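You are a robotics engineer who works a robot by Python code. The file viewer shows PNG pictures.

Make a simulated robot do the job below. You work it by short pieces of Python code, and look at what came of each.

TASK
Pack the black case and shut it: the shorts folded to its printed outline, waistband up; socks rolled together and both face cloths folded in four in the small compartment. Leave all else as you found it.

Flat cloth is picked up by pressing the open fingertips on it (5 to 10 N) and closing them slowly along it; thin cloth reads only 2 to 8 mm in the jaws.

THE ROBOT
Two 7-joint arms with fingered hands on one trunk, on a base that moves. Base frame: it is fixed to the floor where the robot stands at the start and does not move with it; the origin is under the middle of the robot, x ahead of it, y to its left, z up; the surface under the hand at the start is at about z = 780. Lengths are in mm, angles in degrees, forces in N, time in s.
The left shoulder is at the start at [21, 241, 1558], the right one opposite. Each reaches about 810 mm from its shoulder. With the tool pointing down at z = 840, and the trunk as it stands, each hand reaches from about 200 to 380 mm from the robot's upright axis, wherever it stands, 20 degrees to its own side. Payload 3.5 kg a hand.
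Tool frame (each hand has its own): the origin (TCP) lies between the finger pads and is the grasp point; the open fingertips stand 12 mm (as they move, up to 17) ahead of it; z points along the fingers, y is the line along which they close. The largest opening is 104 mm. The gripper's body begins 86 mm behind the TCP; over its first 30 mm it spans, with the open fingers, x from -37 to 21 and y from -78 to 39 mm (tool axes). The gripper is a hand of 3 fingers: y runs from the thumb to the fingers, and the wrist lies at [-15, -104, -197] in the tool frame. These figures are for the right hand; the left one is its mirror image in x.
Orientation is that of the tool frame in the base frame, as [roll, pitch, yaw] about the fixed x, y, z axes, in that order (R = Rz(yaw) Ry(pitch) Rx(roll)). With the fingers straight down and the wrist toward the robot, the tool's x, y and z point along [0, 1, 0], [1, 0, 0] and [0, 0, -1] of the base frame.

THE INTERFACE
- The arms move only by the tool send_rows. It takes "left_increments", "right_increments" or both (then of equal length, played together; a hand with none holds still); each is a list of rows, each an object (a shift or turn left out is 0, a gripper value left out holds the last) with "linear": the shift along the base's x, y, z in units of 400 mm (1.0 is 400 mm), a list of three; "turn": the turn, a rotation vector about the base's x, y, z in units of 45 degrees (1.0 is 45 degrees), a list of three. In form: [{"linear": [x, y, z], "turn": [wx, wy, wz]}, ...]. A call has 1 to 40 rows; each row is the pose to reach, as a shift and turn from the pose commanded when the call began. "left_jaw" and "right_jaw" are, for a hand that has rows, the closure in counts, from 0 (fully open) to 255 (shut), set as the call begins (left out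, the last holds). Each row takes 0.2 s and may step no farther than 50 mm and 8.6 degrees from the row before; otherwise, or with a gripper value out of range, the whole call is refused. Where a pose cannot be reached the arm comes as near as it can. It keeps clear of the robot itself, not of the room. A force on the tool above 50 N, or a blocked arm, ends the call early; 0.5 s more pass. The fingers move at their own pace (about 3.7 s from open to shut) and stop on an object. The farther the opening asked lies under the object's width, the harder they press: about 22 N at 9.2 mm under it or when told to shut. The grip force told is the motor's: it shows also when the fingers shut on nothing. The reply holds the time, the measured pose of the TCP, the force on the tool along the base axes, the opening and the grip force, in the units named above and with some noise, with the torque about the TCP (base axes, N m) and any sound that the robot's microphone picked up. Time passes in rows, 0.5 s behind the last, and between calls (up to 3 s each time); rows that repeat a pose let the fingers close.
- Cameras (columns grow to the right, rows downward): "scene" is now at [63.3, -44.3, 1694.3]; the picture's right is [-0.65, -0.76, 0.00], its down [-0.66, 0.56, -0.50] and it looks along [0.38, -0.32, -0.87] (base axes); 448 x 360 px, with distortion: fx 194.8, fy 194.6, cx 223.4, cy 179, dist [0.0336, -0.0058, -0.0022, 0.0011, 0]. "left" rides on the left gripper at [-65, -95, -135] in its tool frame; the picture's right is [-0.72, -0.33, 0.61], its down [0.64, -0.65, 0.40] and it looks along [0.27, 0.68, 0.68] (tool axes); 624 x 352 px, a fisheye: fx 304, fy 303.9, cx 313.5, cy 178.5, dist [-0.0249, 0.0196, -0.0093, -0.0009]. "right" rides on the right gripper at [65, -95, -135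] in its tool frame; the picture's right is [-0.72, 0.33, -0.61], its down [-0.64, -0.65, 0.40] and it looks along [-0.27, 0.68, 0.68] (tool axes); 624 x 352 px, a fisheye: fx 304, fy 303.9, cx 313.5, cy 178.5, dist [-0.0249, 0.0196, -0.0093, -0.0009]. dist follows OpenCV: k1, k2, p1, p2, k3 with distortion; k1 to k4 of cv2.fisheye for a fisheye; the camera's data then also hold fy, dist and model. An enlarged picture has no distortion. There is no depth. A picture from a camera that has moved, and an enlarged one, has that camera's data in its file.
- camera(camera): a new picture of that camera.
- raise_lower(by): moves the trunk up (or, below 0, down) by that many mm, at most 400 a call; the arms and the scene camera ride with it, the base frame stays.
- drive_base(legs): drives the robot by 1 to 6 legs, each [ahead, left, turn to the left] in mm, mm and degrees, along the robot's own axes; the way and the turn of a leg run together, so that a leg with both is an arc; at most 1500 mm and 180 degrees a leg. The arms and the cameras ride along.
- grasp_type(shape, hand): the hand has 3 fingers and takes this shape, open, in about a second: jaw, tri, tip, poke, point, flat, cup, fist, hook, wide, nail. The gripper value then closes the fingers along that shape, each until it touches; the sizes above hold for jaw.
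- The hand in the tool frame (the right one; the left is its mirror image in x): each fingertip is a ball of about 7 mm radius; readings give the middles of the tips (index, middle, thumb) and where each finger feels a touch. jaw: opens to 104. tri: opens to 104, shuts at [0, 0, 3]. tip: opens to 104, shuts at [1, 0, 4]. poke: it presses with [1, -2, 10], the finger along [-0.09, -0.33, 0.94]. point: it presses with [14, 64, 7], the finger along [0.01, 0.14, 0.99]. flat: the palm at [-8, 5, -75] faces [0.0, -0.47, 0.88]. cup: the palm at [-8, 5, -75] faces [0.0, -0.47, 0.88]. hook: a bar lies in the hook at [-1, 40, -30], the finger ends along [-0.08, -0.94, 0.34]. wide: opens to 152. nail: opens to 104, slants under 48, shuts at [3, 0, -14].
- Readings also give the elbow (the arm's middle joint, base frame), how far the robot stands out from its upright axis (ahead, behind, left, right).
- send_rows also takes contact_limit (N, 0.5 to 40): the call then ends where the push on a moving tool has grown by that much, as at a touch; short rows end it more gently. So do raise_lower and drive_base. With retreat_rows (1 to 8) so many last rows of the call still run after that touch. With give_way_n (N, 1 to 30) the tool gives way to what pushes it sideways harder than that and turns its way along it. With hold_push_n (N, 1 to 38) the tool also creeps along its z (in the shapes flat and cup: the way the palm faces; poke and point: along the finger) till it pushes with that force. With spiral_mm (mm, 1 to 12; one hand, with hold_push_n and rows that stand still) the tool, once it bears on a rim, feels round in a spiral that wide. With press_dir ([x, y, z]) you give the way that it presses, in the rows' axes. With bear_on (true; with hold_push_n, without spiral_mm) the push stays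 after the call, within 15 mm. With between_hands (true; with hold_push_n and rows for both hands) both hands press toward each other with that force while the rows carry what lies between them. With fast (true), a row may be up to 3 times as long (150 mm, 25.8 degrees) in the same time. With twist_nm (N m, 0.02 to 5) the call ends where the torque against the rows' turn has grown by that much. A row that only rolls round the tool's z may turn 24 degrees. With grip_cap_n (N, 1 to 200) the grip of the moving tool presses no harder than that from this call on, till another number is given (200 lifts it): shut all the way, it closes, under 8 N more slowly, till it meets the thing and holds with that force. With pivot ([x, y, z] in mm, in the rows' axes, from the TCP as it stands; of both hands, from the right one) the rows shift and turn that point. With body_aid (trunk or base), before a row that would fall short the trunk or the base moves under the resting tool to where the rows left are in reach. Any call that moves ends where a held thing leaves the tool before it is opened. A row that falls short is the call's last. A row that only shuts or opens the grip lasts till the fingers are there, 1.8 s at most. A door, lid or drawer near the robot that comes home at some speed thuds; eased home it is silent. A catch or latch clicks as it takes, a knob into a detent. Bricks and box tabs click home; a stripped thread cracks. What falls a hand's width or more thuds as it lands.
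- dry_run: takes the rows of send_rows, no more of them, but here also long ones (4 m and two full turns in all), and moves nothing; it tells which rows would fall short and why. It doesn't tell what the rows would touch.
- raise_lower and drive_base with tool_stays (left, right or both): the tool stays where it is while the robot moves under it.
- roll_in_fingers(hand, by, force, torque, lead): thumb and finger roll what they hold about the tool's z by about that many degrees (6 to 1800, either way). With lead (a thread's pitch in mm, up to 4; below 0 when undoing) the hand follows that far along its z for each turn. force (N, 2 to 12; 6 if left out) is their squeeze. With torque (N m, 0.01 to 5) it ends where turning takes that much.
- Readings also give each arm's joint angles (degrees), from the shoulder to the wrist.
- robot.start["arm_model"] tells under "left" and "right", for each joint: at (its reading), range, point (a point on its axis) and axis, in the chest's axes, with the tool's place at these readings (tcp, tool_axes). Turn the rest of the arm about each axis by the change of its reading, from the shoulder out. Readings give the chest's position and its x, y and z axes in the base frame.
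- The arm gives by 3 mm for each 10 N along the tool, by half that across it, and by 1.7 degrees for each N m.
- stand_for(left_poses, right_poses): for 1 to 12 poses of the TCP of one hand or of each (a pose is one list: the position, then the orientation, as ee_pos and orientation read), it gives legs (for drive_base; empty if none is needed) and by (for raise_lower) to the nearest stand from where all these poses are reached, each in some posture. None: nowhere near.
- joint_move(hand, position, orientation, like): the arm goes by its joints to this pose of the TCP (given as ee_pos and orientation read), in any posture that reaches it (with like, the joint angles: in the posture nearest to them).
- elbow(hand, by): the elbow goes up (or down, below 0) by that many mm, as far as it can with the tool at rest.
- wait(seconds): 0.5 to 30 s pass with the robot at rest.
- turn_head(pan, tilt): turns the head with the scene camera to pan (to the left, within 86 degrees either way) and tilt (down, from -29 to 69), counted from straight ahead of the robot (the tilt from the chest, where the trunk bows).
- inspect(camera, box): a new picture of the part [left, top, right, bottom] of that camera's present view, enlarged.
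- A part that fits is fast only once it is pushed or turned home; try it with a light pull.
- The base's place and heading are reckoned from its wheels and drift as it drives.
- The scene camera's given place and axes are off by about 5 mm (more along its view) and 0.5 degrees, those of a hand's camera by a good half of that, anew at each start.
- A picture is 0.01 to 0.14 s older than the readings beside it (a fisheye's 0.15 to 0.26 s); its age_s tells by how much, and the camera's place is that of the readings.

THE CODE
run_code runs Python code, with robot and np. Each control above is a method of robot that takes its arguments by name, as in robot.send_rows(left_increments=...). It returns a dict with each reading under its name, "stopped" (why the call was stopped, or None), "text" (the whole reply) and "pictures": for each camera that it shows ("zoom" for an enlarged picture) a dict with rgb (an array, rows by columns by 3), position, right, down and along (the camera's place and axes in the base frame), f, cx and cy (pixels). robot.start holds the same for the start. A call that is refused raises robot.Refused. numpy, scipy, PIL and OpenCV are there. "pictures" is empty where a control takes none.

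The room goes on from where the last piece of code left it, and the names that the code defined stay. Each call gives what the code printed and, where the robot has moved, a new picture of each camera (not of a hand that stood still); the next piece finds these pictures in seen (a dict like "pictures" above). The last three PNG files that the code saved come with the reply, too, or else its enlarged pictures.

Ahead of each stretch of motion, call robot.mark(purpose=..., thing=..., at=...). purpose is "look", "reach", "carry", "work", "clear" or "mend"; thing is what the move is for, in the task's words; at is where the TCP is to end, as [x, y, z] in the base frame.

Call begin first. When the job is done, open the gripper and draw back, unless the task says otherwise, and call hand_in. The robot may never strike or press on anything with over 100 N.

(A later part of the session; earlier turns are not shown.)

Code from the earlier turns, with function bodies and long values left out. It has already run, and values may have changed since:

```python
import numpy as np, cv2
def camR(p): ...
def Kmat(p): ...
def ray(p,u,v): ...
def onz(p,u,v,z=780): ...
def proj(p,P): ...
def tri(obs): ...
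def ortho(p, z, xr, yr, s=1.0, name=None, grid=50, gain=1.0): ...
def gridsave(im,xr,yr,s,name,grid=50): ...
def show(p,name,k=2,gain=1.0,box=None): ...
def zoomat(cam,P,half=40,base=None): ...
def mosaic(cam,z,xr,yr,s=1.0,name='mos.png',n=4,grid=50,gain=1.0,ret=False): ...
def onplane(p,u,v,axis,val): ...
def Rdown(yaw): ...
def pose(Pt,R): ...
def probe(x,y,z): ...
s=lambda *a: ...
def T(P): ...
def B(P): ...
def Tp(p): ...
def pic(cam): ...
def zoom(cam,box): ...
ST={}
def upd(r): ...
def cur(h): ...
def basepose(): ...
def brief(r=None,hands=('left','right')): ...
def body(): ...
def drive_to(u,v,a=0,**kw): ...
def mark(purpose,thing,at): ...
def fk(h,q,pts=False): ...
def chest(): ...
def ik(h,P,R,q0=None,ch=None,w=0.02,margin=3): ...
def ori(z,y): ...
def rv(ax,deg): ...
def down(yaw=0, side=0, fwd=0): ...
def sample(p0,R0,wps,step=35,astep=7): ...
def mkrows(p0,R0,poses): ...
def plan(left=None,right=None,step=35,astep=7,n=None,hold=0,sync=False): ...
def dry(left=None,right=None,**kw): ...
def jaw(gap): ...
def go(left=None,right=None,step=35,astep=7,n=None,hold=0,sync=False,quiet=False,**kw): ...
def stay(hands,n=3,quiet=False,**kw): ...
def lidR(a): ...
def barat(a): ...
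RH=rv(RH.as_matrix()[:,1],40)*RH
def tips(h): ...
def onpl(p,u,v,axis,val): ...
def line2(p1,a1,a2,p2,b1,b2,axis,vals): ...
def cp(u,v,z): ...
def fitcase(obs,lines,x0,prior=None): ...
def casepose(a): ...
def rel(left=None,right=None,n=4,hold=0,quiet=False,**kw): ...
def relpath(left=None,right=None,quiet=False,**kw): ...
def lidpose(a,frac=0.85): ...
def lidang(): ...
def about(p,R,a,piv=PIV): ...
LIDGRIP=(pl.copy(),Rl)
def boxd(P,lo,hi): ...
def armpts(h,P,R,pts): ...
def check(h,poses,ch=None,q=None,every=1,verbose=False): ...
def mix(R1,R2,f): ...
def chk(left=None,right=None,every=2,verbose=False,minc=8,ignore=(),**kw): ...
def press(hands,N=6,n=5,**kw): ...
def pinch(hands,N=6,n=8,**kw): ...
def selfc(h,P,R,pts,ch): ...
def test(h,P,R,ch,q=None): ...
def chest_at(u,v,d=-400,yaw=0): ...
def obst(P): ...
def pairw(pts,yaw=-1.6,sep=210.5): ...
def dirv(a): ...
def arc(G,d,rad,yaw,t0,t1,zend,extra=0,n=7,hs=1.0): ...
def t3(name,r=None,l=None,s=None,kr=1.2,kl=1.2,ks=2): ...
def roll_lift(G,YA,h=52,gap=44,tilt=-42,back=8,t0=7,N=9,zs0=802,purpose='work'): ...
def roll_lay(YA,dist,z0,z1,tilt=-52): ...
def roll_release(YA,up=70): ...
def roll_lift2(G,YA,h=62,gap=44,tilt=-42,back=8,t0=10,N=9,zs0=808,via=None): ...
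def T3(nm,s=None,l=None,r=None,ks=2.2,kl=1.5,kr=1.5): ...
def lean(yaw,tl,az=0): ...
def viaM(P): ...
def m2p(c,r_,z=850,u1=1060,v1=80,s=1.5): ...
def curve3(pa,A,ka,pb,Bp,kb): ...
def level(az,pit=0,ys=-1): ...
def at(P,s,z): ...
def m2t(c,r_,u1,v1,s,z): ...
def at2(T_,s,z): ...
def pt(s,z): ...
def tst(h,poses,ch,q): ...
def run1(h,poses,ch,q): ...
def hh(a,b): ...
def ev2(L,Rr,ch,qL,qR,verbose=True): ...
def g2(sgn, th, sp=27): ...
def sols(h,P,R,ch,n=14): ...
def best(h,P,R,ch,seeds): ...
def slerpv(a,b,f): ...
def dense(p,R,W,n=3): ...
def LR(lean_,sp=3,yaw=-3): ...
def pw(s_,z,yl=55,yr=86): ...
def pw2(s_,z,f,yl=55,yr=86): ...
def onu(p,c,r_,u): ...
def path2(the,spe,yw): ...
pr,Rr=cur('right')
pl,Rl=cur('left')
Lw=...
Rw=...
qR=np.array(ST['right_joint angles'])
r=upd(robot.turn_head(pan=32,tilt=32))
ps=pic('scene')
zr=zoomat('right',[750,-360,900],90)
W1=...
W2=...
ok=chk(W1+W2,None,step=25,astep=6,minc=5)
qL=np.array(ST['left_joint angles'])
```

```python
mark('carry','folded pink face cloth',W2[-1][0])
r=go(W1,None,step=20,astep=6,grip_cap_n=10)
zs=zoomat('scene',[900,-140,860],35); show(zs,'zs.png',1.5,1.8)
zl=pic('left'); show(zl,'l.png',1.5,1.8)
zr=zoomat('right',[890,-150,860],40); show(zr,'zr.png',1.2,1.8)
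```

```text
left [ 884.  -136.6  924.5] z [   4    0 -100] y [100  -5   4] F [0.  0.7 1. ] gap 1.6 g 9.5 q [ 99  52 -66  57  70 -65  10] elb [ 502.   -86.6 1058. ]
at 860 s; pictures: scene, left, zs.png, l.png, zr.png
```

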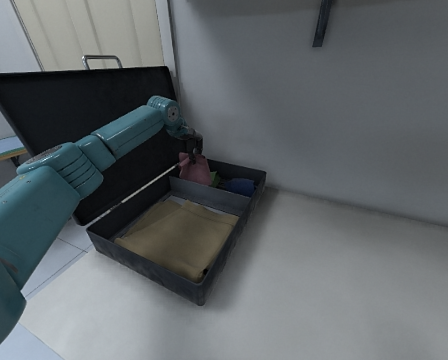

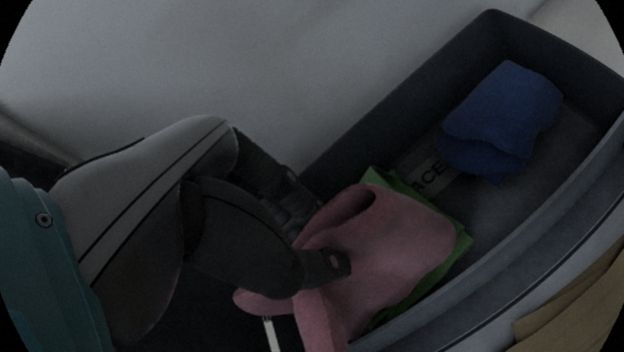

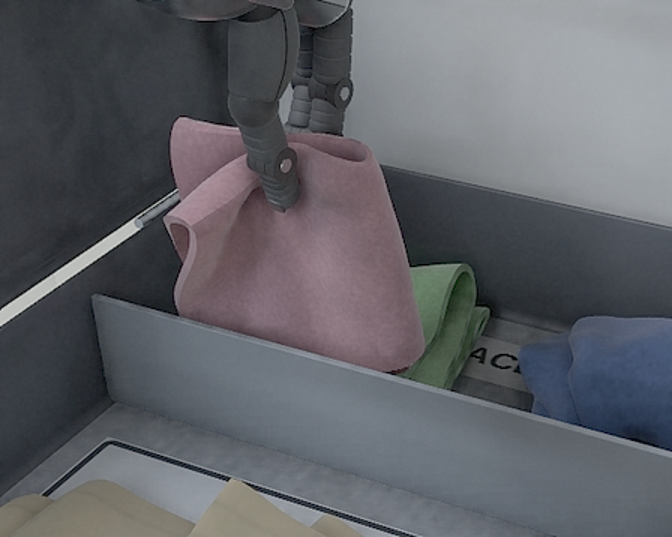

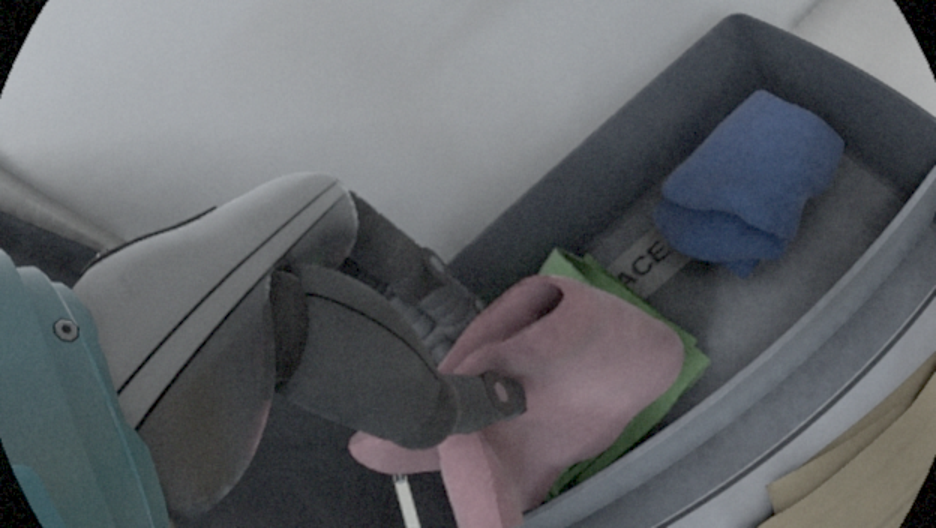

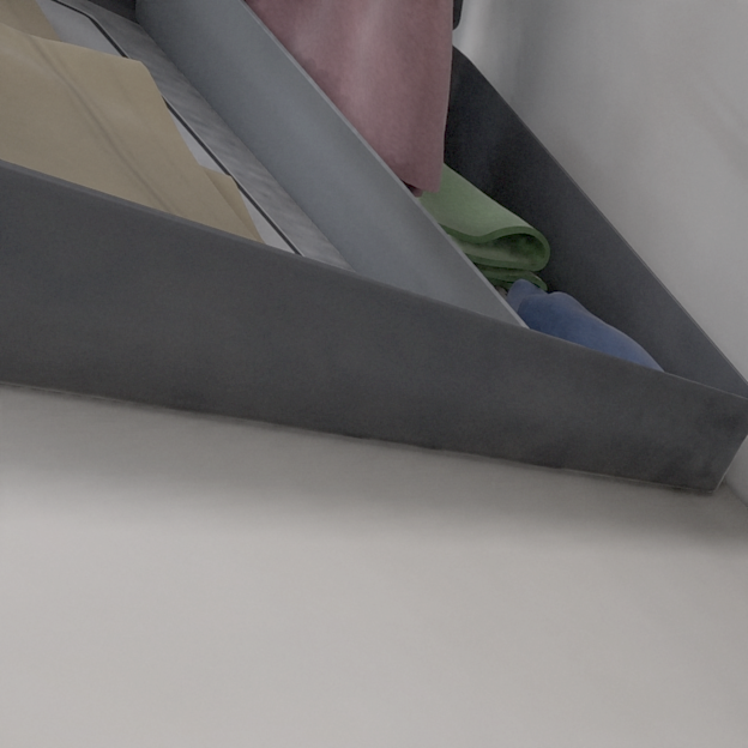

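```python
T3('spine bottom',s=(412,368),r=(425,190),l=(683,355),ks=1.5,kr=1.2)
W2=[(np.array([873,-136,912.]),LR(0,0)),(np.array([876,-136,900.]),LR(0,0)),(np.array([900,-136,888.]),LR(1,0)),(np.array([922,-137,868.]),LR(5,0)),(np.array([936,-138,846.]),LR(8,0))]
if dry(W2+[(np.array([940,-138,832.]),LR(9,0))],None,step=8,astep=3):
    r=go(W2,None,step=8,astep=3)
    zs=zoomat('scene',[920,-140,835],30); show(zs,'zs.png',1.5,1.8)
    zl=pic('left'); show(zl,'l.png',1.5,2.0)
```

```text
spine bottom [ 877.8 -196.4  829.6] [3.8, 7.6, 11.2]
dry 16 rows: every row is in reach
left [ 936.1 -138.4  846.6] z [ 14  -1 -99] y [99 -5 14] F [-0.3  0.8  1.3] gap 1.9 g 10.7 q [ 92  41 -63  36  70 -48  -1] elb [ 526.5 -132.3 1025. ]
at 863 s; pictures: scene, left, zs.png, l.png
```

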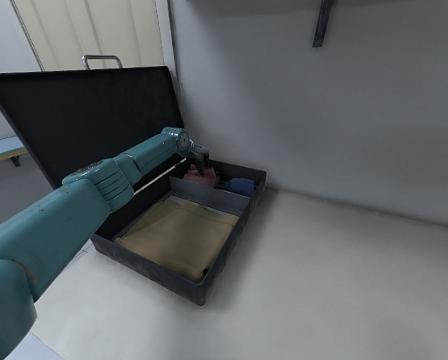

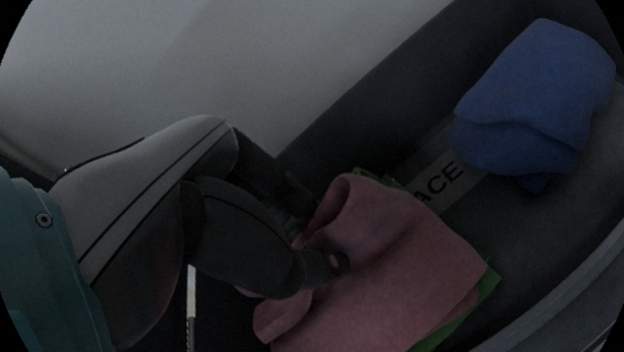

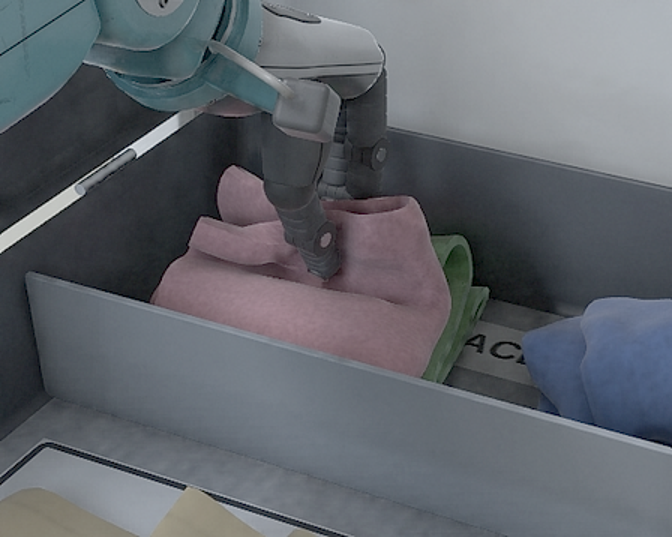

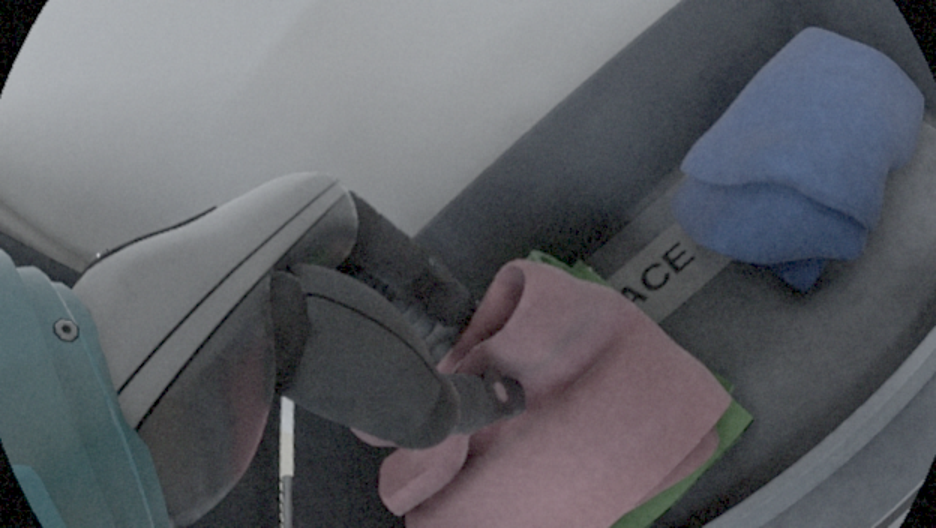

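```python
Wa=[(np.array([946,-138,841.]),LR(11,0))]
Wb=[(np.array([952,-138,860.]),LR(13,0)),(np.array([955,-142,888.]),LR(16,0)),(np.array([930,-165,925.]),LR(16,0)),(np.array([890,-190,945.]),LR(16,2))]
if dry(Wa+Wb,None,step=8,astep=3):
    r=go(Wa,None,step=5,astep=3)
    mark('clear','folded pink face cloth',Wb[-1][0])
    r=rel([0,0,0],None,n=1,hold=3,left_jaw=jaw(26),quiet=True,grip_cap_n=200)
    r=go(Wb,None,step=10,astep=4)
    zs=zoomat('scene',[920,-140,835],30); show(zs,'zs.png',1.5,1.8)
    zl=zoomat('left',[920,-135,820],90); show(zl,'zl.png',1.4,2.2)
    mosaic('left',822,(810,1040),(-390,0),2.4,'mos.png',gain=2.2)
```

```text
dry 21 rows: every row is in reach
left [ 945.8 -137.6  841. ] z [ 19  -1 -98] y [98 -5 19] F [-0.5  1.   1.9] gap 1.9 g 9.4 q [ 90  40 -62  35  71 -43  -2] elb [ 527.2 -135.3 1019. ]
left [ 889.7 -189.5  944.7] z [ 27  -4 -96] y [96 -5 28] F [0.2 0.7 1.2] gap 26.4 g 0.1 q [ 97  58 -69  77  60 -54  30] elb [ 480.8  -60.6 1049. ]
at 869 s; pictures: scene, left, zs.png, zl.png, mos.png
```

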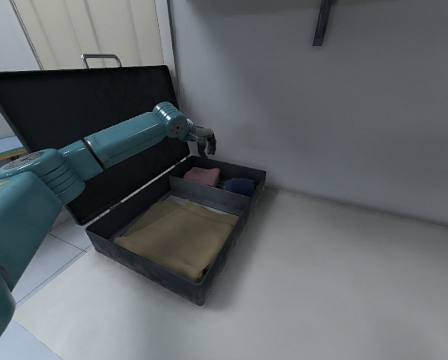

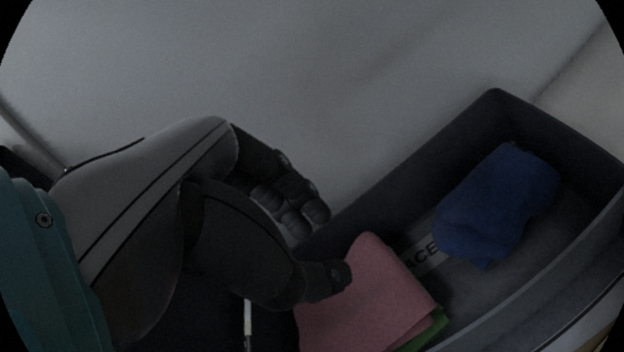

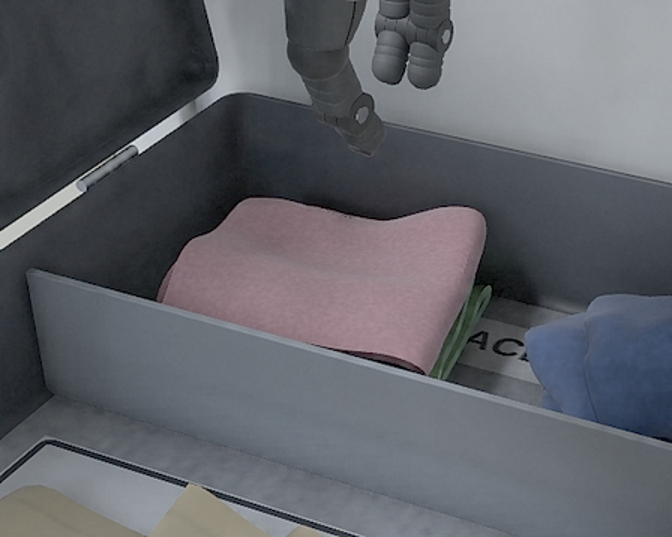

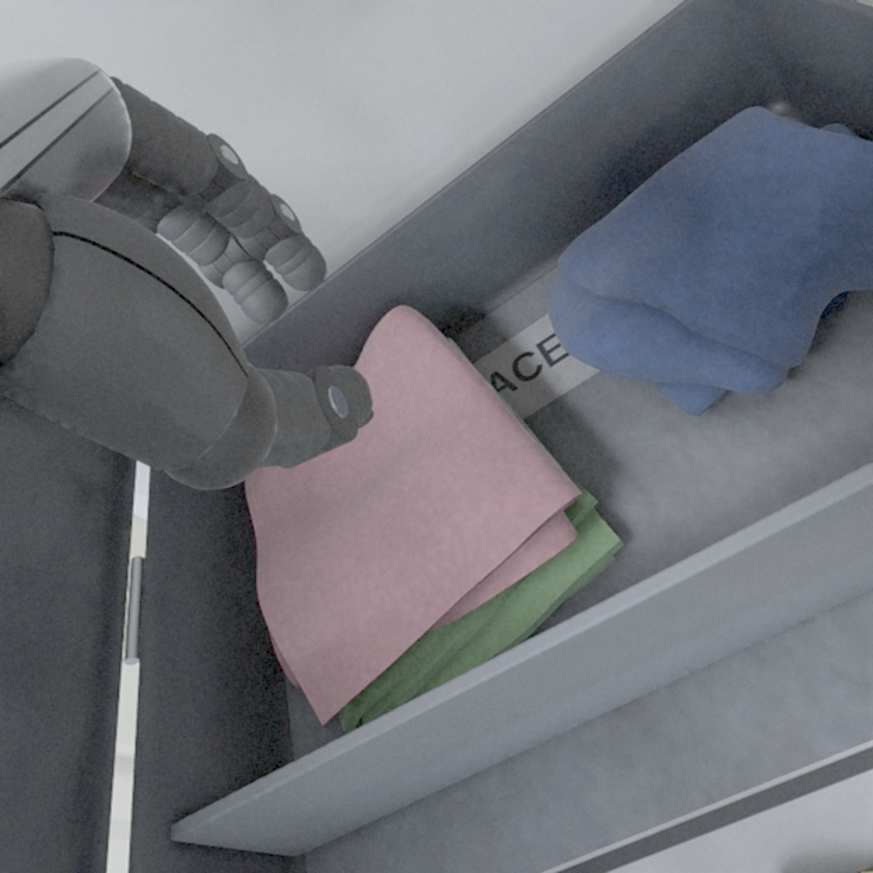

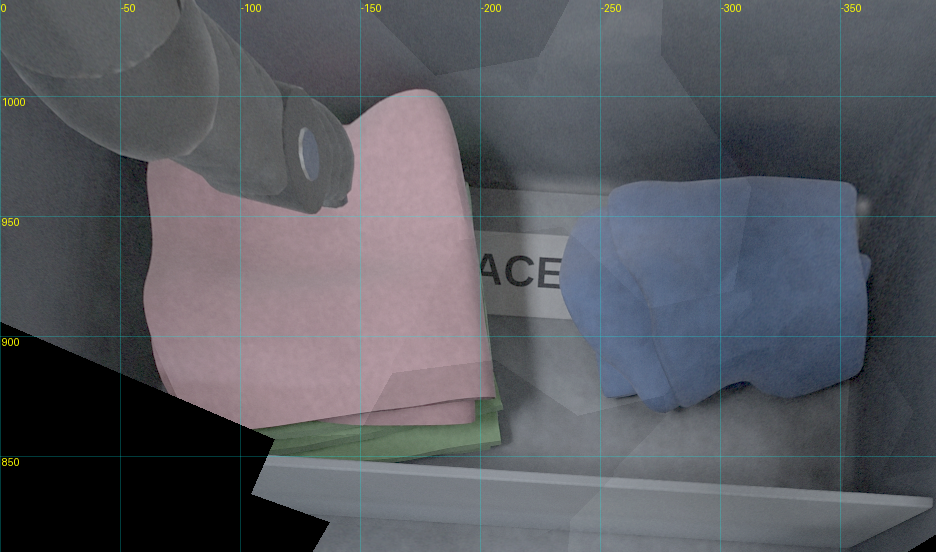

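```python
T3('pink top',s=(470,208),l=(402,306),ks=1.5,kl=1.4)
print(RH.as_matrix().round(2)); print(LIDGRIP)
for a_ in (0,50,100):
    try: print(a_,lidR(a_).as_matrix().round(2))
    except Exception as e: print(e)
ps=pic('scene')
z1=zoomat('scene',[760,60,1230],30); show(z1,'z1.png',1.6,1.4)
z2=zoomat('right',[760,60,1230],30); show(z2,'z2.png',1.2,1.4)
```

```text
pink top [ 963.5 -189.7  854.9] [2.1, 2.1]
[[ 0.8  0.   0.6]
 [-0.2 -0.9  0.3]
 [ 0.6 -0.4 -0.7]]
(array([ 731.3,   72.4, 1222.5]), Rotation.from_matrix(array([[ 0.8,  0. ,  0.6],
                            [ 0.5, -0.6, -0.6],
                            [ 0.4,  0.8, -0.5]])))
0 [[ 1. -0.  0.]
 [ 0.  1.  0.]
 [-0.  0.  1.]]
50 [[ 1.  -0.   0. ]
 [ 0.   0.6  0.8]
 [-0.  -0.8  0.6]]
100 [[ 1.  -0.   0. ]
 [ 0.  -0.2  1. ]
 [-0.  -1.  -0.2]]
at 869 s; pictures: z1.png, z2.png
```

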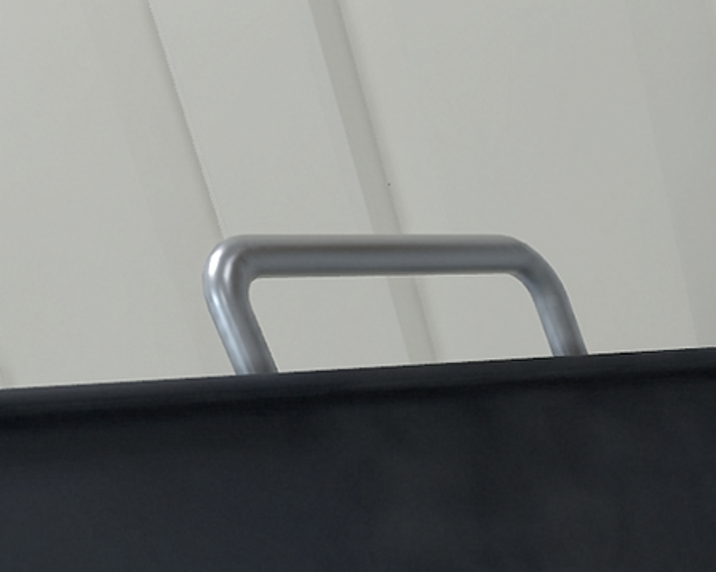

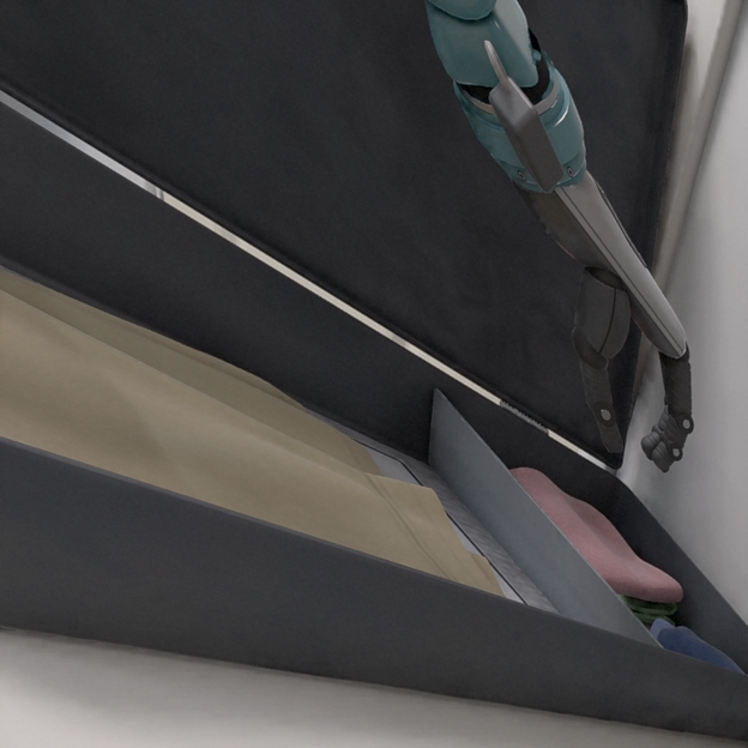

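```python
za=zoomat('scene',[625,2,856],18); show(za,'za.png',1.4,1.8)
zb=zoomat('right',[625,2,856],22); show(zb,'zb.png',1.0,1.8)
z3=zoomat('scene',[930,-14,856],18); show(z3,'zc.png',1.4,1.8)
for c,r_ in ((232,258),(527,256),(378,254)):
    for zz in (1215,1228,1240): print(c,zz,onz(z1,c/1.6,r_/1.6,zz),end=' | ')
    print()
print(z1['position'])
```

```text
232 1215 [2338.5 2199.5 1215. ] | 232 1228 [1330.9  863.1 1228. ] | 232 1240 [ 400.9 -370.6 1240. ] | 
527 1215 [2678.  2056.9 1215. ] | 527 1228 [1500.7  791.7 1228. ] | 527 1240 [ 413.9 -376.  1240. ] | 
378 1215 [2831.7 2528.3 1215. ] | 378 1228 [1577.5 1027.5 1228. ] | 378 1240 [ 419.8 -357.9 1240. ] | 
[ 323.3 -473.4 1241. ]
at 869 s; pictures: za.png, zb.png, zc.png
```

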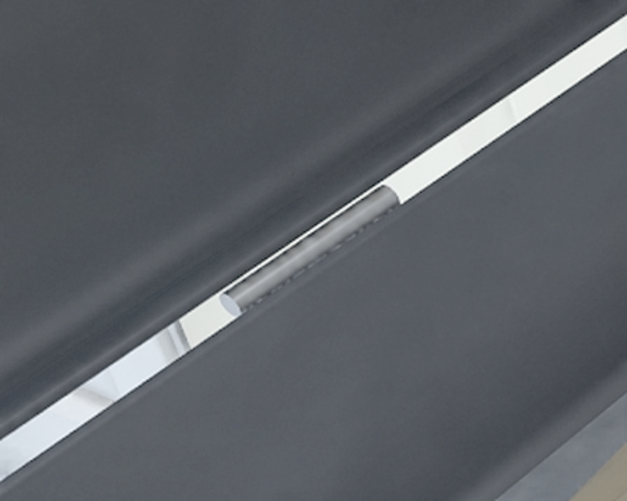

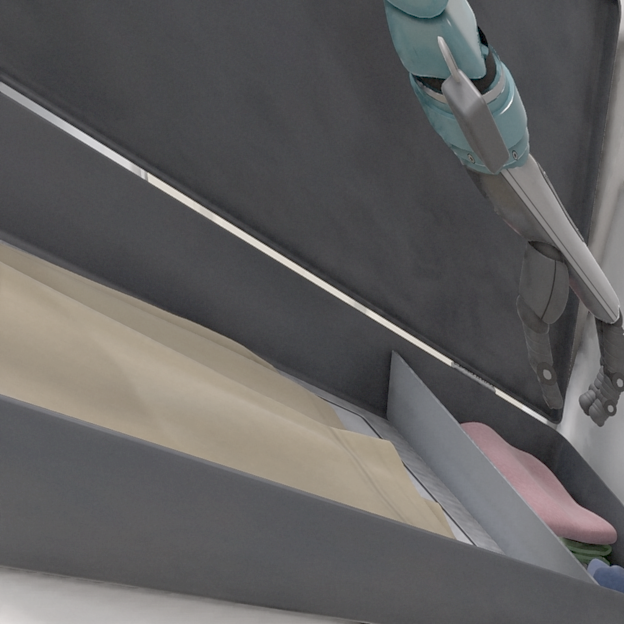

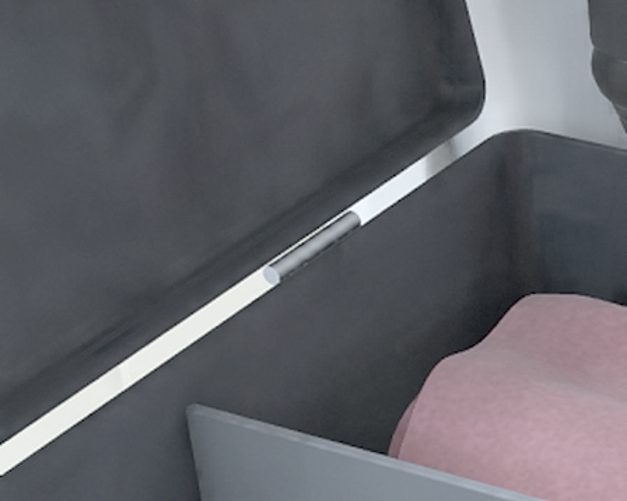

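```python
X,e=tri([(z3,271/1.4,275/1.4),(zb,452,364)]); print(X,e)
X,e=tri([(z3,355/1.4,217/1.4),(zb,495,388)]); print(X,e)
print([onz(p,c/1.4,r_/1.4,858) for p,c,r_ in ((za,231,304),(za,393,194),(z3,271,275),(z3,355,217))])
pr,Rr=cur('right')
W=[(np.array([830,-270,985.]),LR(20,8,-10)),(np.array([700,-370,1010.]),LR(25,20,-20)),(np.array([560,-370,1030.]),LR(40,35,-15))]
Rw=[(pr+(np.array([520,-850,960.])-pr)*f,mix(Rr,down(35,0,35),f)) for f in (.33,.66,1)]
qL=np.array(ST['left_joint angles']); qR=np.array(ST['right_joint angles'])
a,b=ev2(W,Rw,chest(),qL,qR); print([o[5][3].round() for o in a])
ok=chk(W,Rw,step=30,astep=6,sync=True,minc=5)
print(LR(40,35,-15).as_matrix().round(2))
```

```text
[912.5 -13.5 857.8] [3.0, 3.0]
[952.4 -17.9 860. ] [3.8, 3.8]
[array([603.6,   1.6, 858. ]), array([644.5,  -1.1, 858. ]), array([906.9, -15.8, 858. ]), array([948.7, -18.1, 858. ])]
0 L e0/0 [ 97  64 -66  98  62 -54  39] (260, 'fore') R e0/0 [ 40  50   6 139  67 -85  18] (98, 'cam') (365, 'upper', 'upper')
1 L e0/0 [ 93  73 -63 126  65 -47  54] (154, 'cam') R e0/0 [ 28  43  22 136  77 -81  -2] (133, 'cam') (365, 'upper', 'upper')
2 L e49/7 [ 122   99 -100  141   83  -14   38] (41, 'cam') R e0/0 [ 23  36  32 130  89 -82 -20] (177, 'cam') (365, 'upper', 'upper')
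[array([ 459.,  -40., 1053.]), array([ 418.,  -10., 1056.]), array([ 294.,   33., 1055.])]
left ikerr 70 {'lid': (19, 'upper', 2)} q [ 134  100 -111  141   83  -17   37]
right ikerr 0 {} q [ 20  40  32 130  91 -78 -20]
dry 14 rows: left hand would fall short: row 12, 13, 14 (row 12: joint 4 at its end (1 is at the shoulder); short by 4.0 mm and 1.0 degrees; the last pose is in reach with the trunk moved by 150.0 mm; with body_aid the robot looks for a place from which the rows are in reach)
[[ 0.6  0.7  0.4]
 [ 0.7 -0.2 -0.7]
 [-0.4  0.6 -0.6]]
at 869 s; pictures: scene
```

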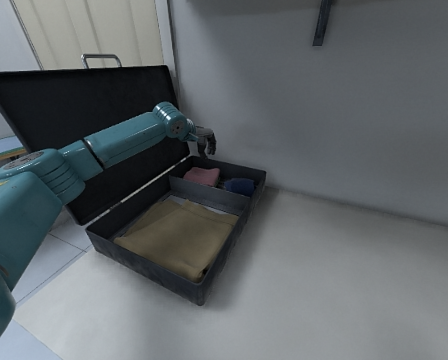

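```python
def RLid(th,tau=40,yaw=-3): return rv([0,0,1],yaw)*lidR(th)*rv([0,1,0],-tau)*down(-90)
print(RLid(-22,40,0).as_matrix().round(2), RLid(42).as_matrix().round(2))
ch2=chest_at(107,-488,-398,-9.5)
pl,Rl=cur('left'); Rc=rv([0,0,1],-7)*RLid(42)
W=[(np.array([820,-290,1085.]),mix(Rl,Rc,.2)),(np.array([720,-400,1170.]),mix(Rl,Rc,.55)),(np.array([640,-455,1255.]),Rc)]
qL=np.array(ST['left_joint angles'])
for o in run1('left',dense(pl+[0,0,90],Rl,W,2),ch2,qL): print(o[0].round(),round(o[1]),'elb',o[5][3].round(),'wr',o[5][5].round(),o[4])
```

```text
[[ 0.8  0.   0.6]
 [-0.2 -0.9  0.3]
 [ 0.6 -0.4 -0.7]] [[ 0.8 -0.   0.6]
 [ 0.4 -0.7 -0.6]
 [ 0.5  0.7 -0.6]]
[ 93.  56. -71.  81.  59. -50.  30.] 0 elb [ 452.  -65. 1147.] wr [ 693. -192. 1207.] (264, 'fore')
[ 93.  58. -70.  94.  56. -50.  34.] 0 elb [ 442.  -55. 1148.] wr [ 654. -223. 1219.] (253, 'fore')
[ 94.  62. -68. 107.  57. -46.  32.] 0 elb [ 430.  -42. 1154.] wr [ 605. -243. 1239.] (228, 'fore')
[ 96.  62. -66. 116.  60. -42.  26.] 0 elb [ 429.  -41. 1161.] wr [ 566. -264. 1260.] (189, 'cam')
[ 97.  63. -62. 117.  80. -32.   0.] 0 elb [ 422.  -35. 1165.] wr [ 556. -253. 1279.] (170, 'cam')
[ 91.  58. -49. 114. 105. -36. -33.] 0 elb [ 439.  -52. 1151.] wr [ 559. -253. 1305.] (169, 'cam')
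at 869 s; pictures: none, as the robot has not moved
```

```python
mark('reach','case lid handle',[640,-455,1255])
r=upd(robot.raise_lower(by=90)); print(r['stopped'],ST['trunk travel left (down, up)'])
pl,Rl=cur('left'); pr,Rr=cur('right')
Rw=[(pr+(np.array([520,-860,1000.])-pr)*f,mix(Rr,down(40,0,25),f)) for f in (.33,.66,1)]
ok=chk(W,Rw,step=30,astep=6,sync=True,minc=5)
if ok:
    r=go(W,Rw,step=30,astep=6,sync=True,left_jaw=jaw(44))
    ps=pic('scene'); show(ps,'s.png',2,1.4)
```

```text
None [-256.0, 498.0]
left ikerr 0 {'lid': (57, 'upper', 12)} q [ 74  44 -23 115  91 -54 -28]
right ikerr 0 {} q [ 15  57  14 117  96 -66 -29]
dry 17 rows: every row is in reach
left [ 638.3 -455.  1257.8] z [ 54 -62 -57] y [-13 -73  67] F [-0.3  2.1  2.6] gap 43.4 g 0.0 q [ 76  46 -25 114  92 -52 -28] elb [ 469.8  -93.8 1094. ]
right [ 518.9 -860.  1001.8] z [ 33  27 -90] y [69 58 43] F [-0.1 -0.8  1. ] gap 37.5 g 0.0 q [ 13  60  13 118  99 -62 -30] elb [  137.5 -1005.2  1018. ]
at 875 s; pictures: scene, right, left, s.png
```

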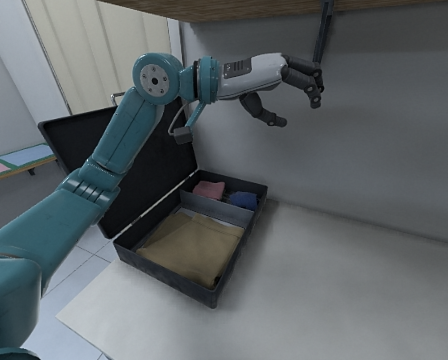

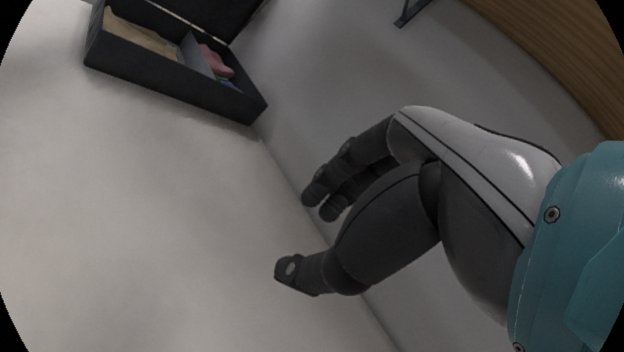

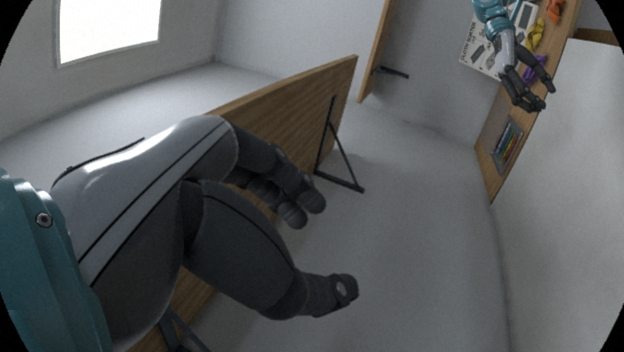

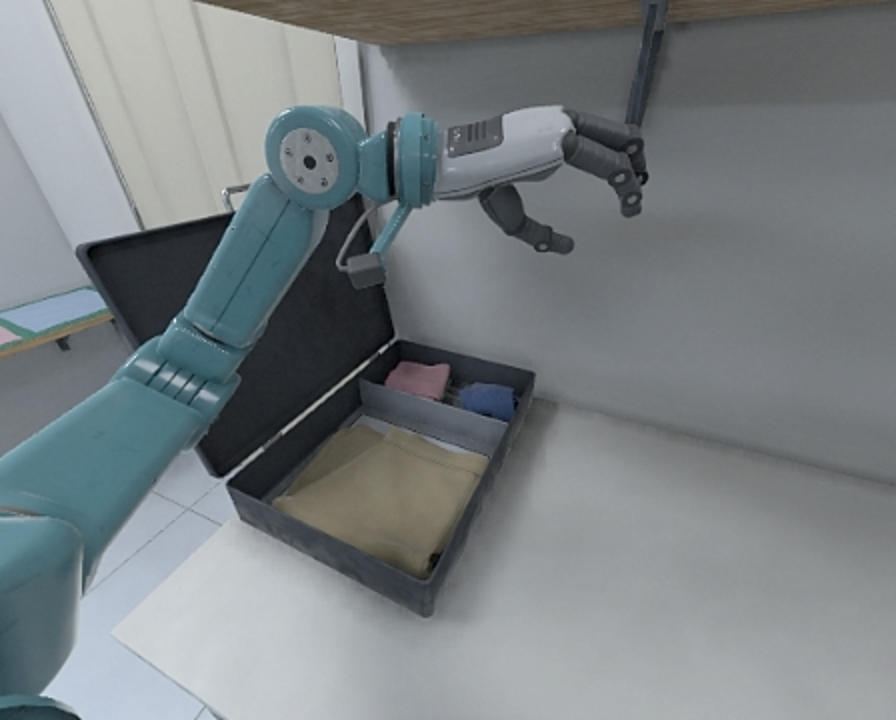

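```python
HN=np.array([603.6,1.6,858.]); HF=np.array([950,-18,858.]); eh=(HF-HN)/np.linalg.norm(HF-HN); print(np.degrees(np.arctan2(eh[1],eh[0])))
def lidframe(HN,eh,a):
    er0=np.array([eh[1],-eh[0],0]); ez=np.array([0,0,1.]); a=np.radians(a)
    return er0*np.cos(a)+ez*np.sin(a), -er0*np.sin(a)+ez*np.cos(a)
def lidd(X,HN,eh,a,s0=-80,s1=410):
    er,en=lidframe(HN,eh,a); Y=np.atleast_2d(X)-HN
    L=np.c_[Y@eh,Y@er,Y@en]; return boxd(L,[s0,0,0],[s1,356,31])
def onplane_h(p,c,r_,HN,eh,s):
    o=np.array(p['position']); 
    return None
for c,r_ in ((80,247),(217,477)): print([onu(ps,c/2,r_/2,u).round() for u in (522,530)])
qL=np.array(ST['left_joint angles']); pl,Rl=cur('left'); bp=basepose()
def rel2(P,R,b0,b1):
    Rr_=rv([0,0,1],b1[2]-b0[2]); return np.array([b1[0],b1[1],0])+Rr_.apply(P-np.array([b0[0],b0[1],0])), Rr_*R
for tgt in ((100,-305,0),(90,-305,3)):
  for f in (0,.25,.5,.75,1):
    b1=bp+(np.array(tgt)-bp)*f; P,R=rel2(pl,Rl,bp,b1)
    o=run1('left',[(P,R)],chest_at(b1[0],b1[1],-398,b1[2]),qL)[0]
    d=lidd([a[0] for a in o[3]],HN,eh,100)-np.array([a[1] for a in o[3]]); print(tgt,f,P.round(),round(d.min()),o[3][int(np.argmin(d))][2],o[5][3].round())
  ch2=chest_at(tgt[0],tgt[1],-398,tgt[2])
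  Wp=[(np.array([640,-40,1290.]),RLid(42)),(np.array([670,90,1290.]),RLid(42)),(np.array([715,100,1262.]),RLid(42)),(np.array([752,66,1222.]),RLid(42))]
  for o in run1('left',dense(P,R,Wp,2),ch2,o[0]):
    d=lidd([a[0] for a in o[3]],HN,eh,100)-np.array([a[1] for a in o[3]]); print('   ',o[0].round(),round(o[1]),round(d.min()),o[3][int(np.argmin(d))][2],o[5][3].round(),round(np.linalg.norm(o[5][1]-o[5][5])))
```

```text
-3.2384559529703227
[array([ 522.,   55., 1210.]), array([ 530.,   72., 1206.])]
[array([522.,   4., 874.]), array([530.,  19., 858.])]
(100, -305, 0) 0 [ 638. -455. 1258.] 95 upper [ 467.  -95. 1094.]
(100, -305, 0) 0.25 [ 635. -387. 1258.] 54 upper [ 448.  -35. 1094.]
(100, -305, 0) 0.5 [ 630. -320. 1258.] 41 upper [ 429.   24. 1094.]
(100, -305, 0) 0.75 [ 625. -252. 1258.] 32 fore [ 410.   83. 1094.]
(100, -305, 0) 1 [ 618. -185. 1258.] 20 fore [ 390.  141. 1094.]
    [ 74.  48. -16. 103. 106. -61. -43.] 0 23 fore [ 376.  155. 1096.] 405
    [ 78.  50. -12.  89. 114. -72. -54.] 0 41 cam [ 373.  162. 1111.] 455
    [ 83.  50. -11.  73. 117. -82. -63.] 0 57 cam [ 374.  164. 1128.] 500
    [ 94.  49. -14.  50. 115. -94. -75.] 0 87 fore [ 381.  160. 1167.] 550
    [ 98.  46. -16.  40. 112. -96. -82.] 0 75 fore [ 392.  148. 1180.] 565
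    [106.  42. -20.  22. 108. -99. -93.] 0 61 fore [ 403.  130. 1213.] 580
    [103.  40. -19.  24. 108. -96. -94.] 0 44 fore [ 411.  123. 1199.] 579
    [101.  38. -19.  22. 108. -93. -97.] 0 27 fore [ 420.  113. 1192.] 580
(90, -305, 3) 0 [ 638. -455. 1258.] 95 upper [ 467.  -95. 1094.]
(90, -305, 3) 0.25 [ 631. -380. 1258.] 57 upper [ 441.  -31. 1094.]
(90, -305, 3) 0.5 [ 623. -306. 1258.] 55 fore [ 413.   33. 1094.]
(90, -305, 3) 0.75 [ 613. -232. 1258.] 44 fore [ 385.   95. 1094.]
(90, -305, 3) 1 [ 601. -158. 1258.] 44 fore [ 356.  156. 1094.]
    [ 76.  45. -18. 100. 105. -62. -44.] 0 40 fore [ 356.  157. 1098.] 416
    [ 82.  44. -16.  83. 112. -73. -56.] 0 41 cam [ 364.  154. 1118.] 471
    [ 87.  45. -15.  67. 115. -83. -67.] 0 57 cam [ 364.  157. 1138.] 515
    [100.  43. -18.  41. 113. -95. -80.] 0 87 thumb [ 370.  150. 1187.] 564
    [107.  39. -21.  24. 109. -97. -90.] 0 79 fore [ 380.  133. 1215.] 579
    [111.  36. -23.  11. 106. -98. -98.] 8 71 fore [ 386.  119. 1237.] 583
    [ 109.   34.  -22.   11.  106.  -95. -100.] 8 49 fore [ 395.  110. 1226.] 583
    [ 106.   31.  -21.   11.  106.  -93. -102.] 9 28 thumb [ 404.  101. 1216.] 583
at 875 s; pictures: none, as the robot has not moved
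```

```python
pl,Rl=cur('left')
Rn=rv([0,0,1],-6)*RLid(32,48)
if dry([(pl+[-35,0,15],Rn)],None,step=20):
    r=go([(pl+[-35,0,15],Rn)],None,step=20)
pl,Rl=cur('left'); qL=np.array(ST['left_joint angles']); bp=basepose(); tgt=(102,-303,0)
cl=[]
for f in (0,.25,.5,.75,1):
    b1=bp+(np.array(tgt)-bp)*f; P,R=rel2(pl,Rl,bp,b1)
    o=run1('left',[(P,R)],chest_at(b1[0],b1[1],-398,b1[2]),qL)[0]
    d=lidd([a[0] for a in o[3]],HN,eh,100.7)-np.array([a[1] for a in o[3]]); cl.append(round(d.min()))
print(cl)
if min(cl)>25:
    r=drive_to(*tgt); print(r['stopped'],basepose()); brief(r,['left','right'])
    r=upd(robot.turn_head(pan=18,tilt=32))
    ps=pic('scene'); show(ps,'s.png',2,1.4)
    mosaic('scene',800,(480,1050),(-420,60),1.6,'mos.png',gain=1.8)
```

```text
dry 2 rows: every row is in reach
left [ 604.3 -454.6 1272.6] z [ 68 -46 -57] y [-13 -84  53] F [-0.4  2.3  2.8] gap 43.4 g 0.0 q [ 85  48 -29 124  81 -60 -17] elb [ 471.2  -86.3 1130. ]
[96, 55, 40, 56, 63]
None [  99.7 -303.1   -0.8]
left [ 586.7 -192.5 1272.4] z [ 74 -35 -57] y [  0 -85  53] F [-0.7  2.1  2.6] gap 43.4 g 0.1 q [ 85  48 -29 124  81 -60 -17] elb [ 397.8  150.4 1130. ]
right [ 566.4 -606.  1001.6] z [ 28  32 -90] y [59 68 43] F [ 0.6 -0.6  0.2] gap 37.5 g 0.1 q [ 13  60  13 118  99 -61 -30] elb [ 212.6 -809.1 1019. ]
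at 879 s; pictures: scene, right, left, s.png, mos.png
```

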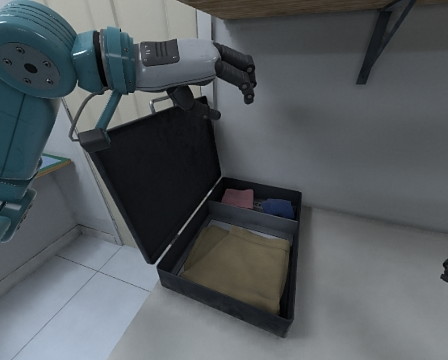

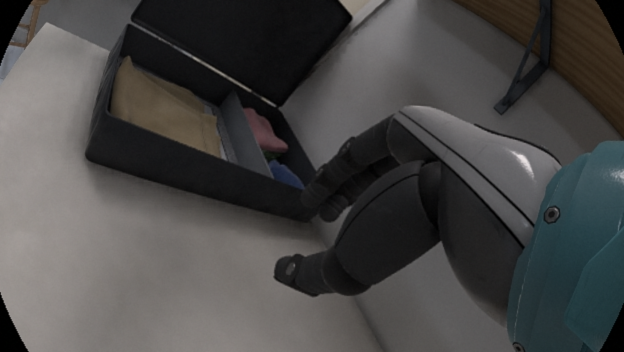

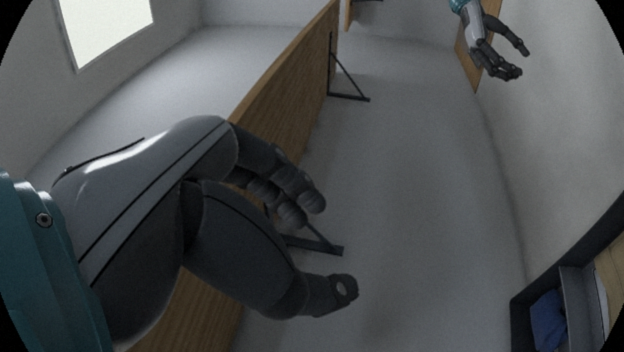

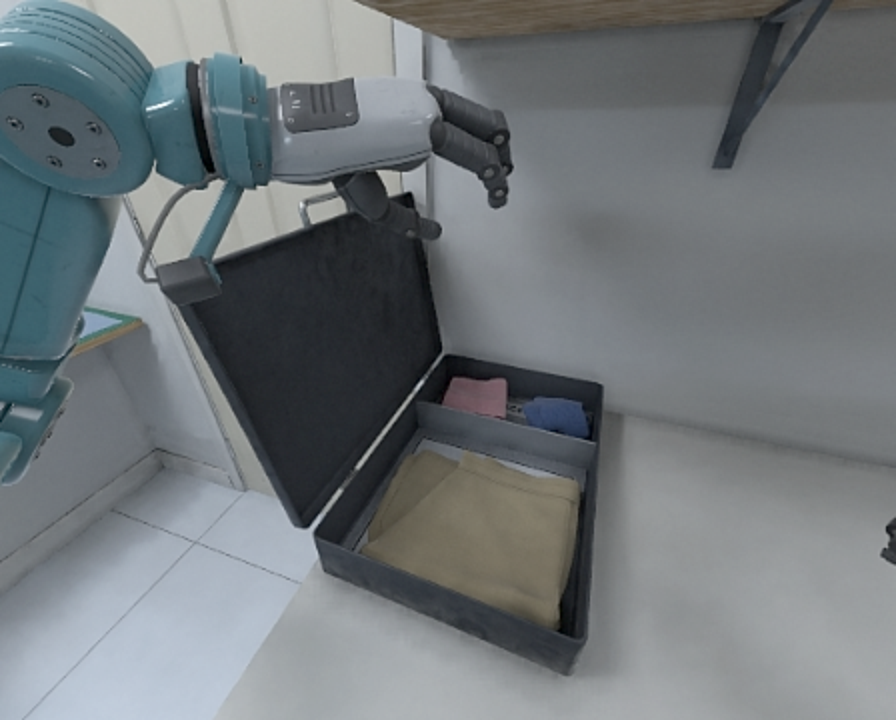

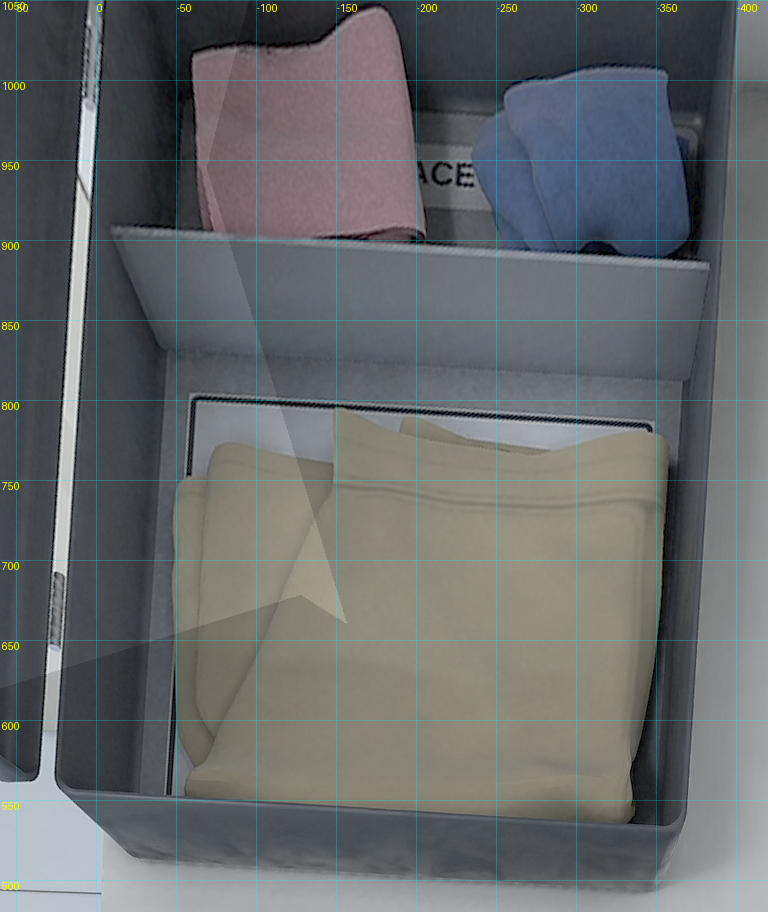

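```python
za=zoomat('scene',[625,2,856],16); show(za,'za.png',1.4,1.8)
z3=zoomat('scene',[930,-14,856],16); show(z3,'zc.png',1.4,1.8)
z1=zoomat('scene',[760,78,1230],26); show(z1,'z1.png',1.6,1.4)
for p in (za,z3): print([np.round(proj(p,X)*1.4) for X in ([603.6,1.6,858],[644.5,-1.1,858],[906.9,-15.8,858],[948.7,-18.1,858])])
print([np.round(proj(z1,X)*1.6) for X in ([723,82,1231.5],[823,76,1231.5])])
```

```text
[array([[258., 329.]]), array([[376., 175.]]), array([[ 904., -525.]]), array([[ 964., -605.]])]
[array([[-358., 1141.]]), array([[-240.,  988.]]), array([[286., 290.]]), array([[346., 209.]])]
[array([[248., 302.]]), array([[500., 230.]])]
at 879 s; pictures: za.png, zc.png, z1.png
```

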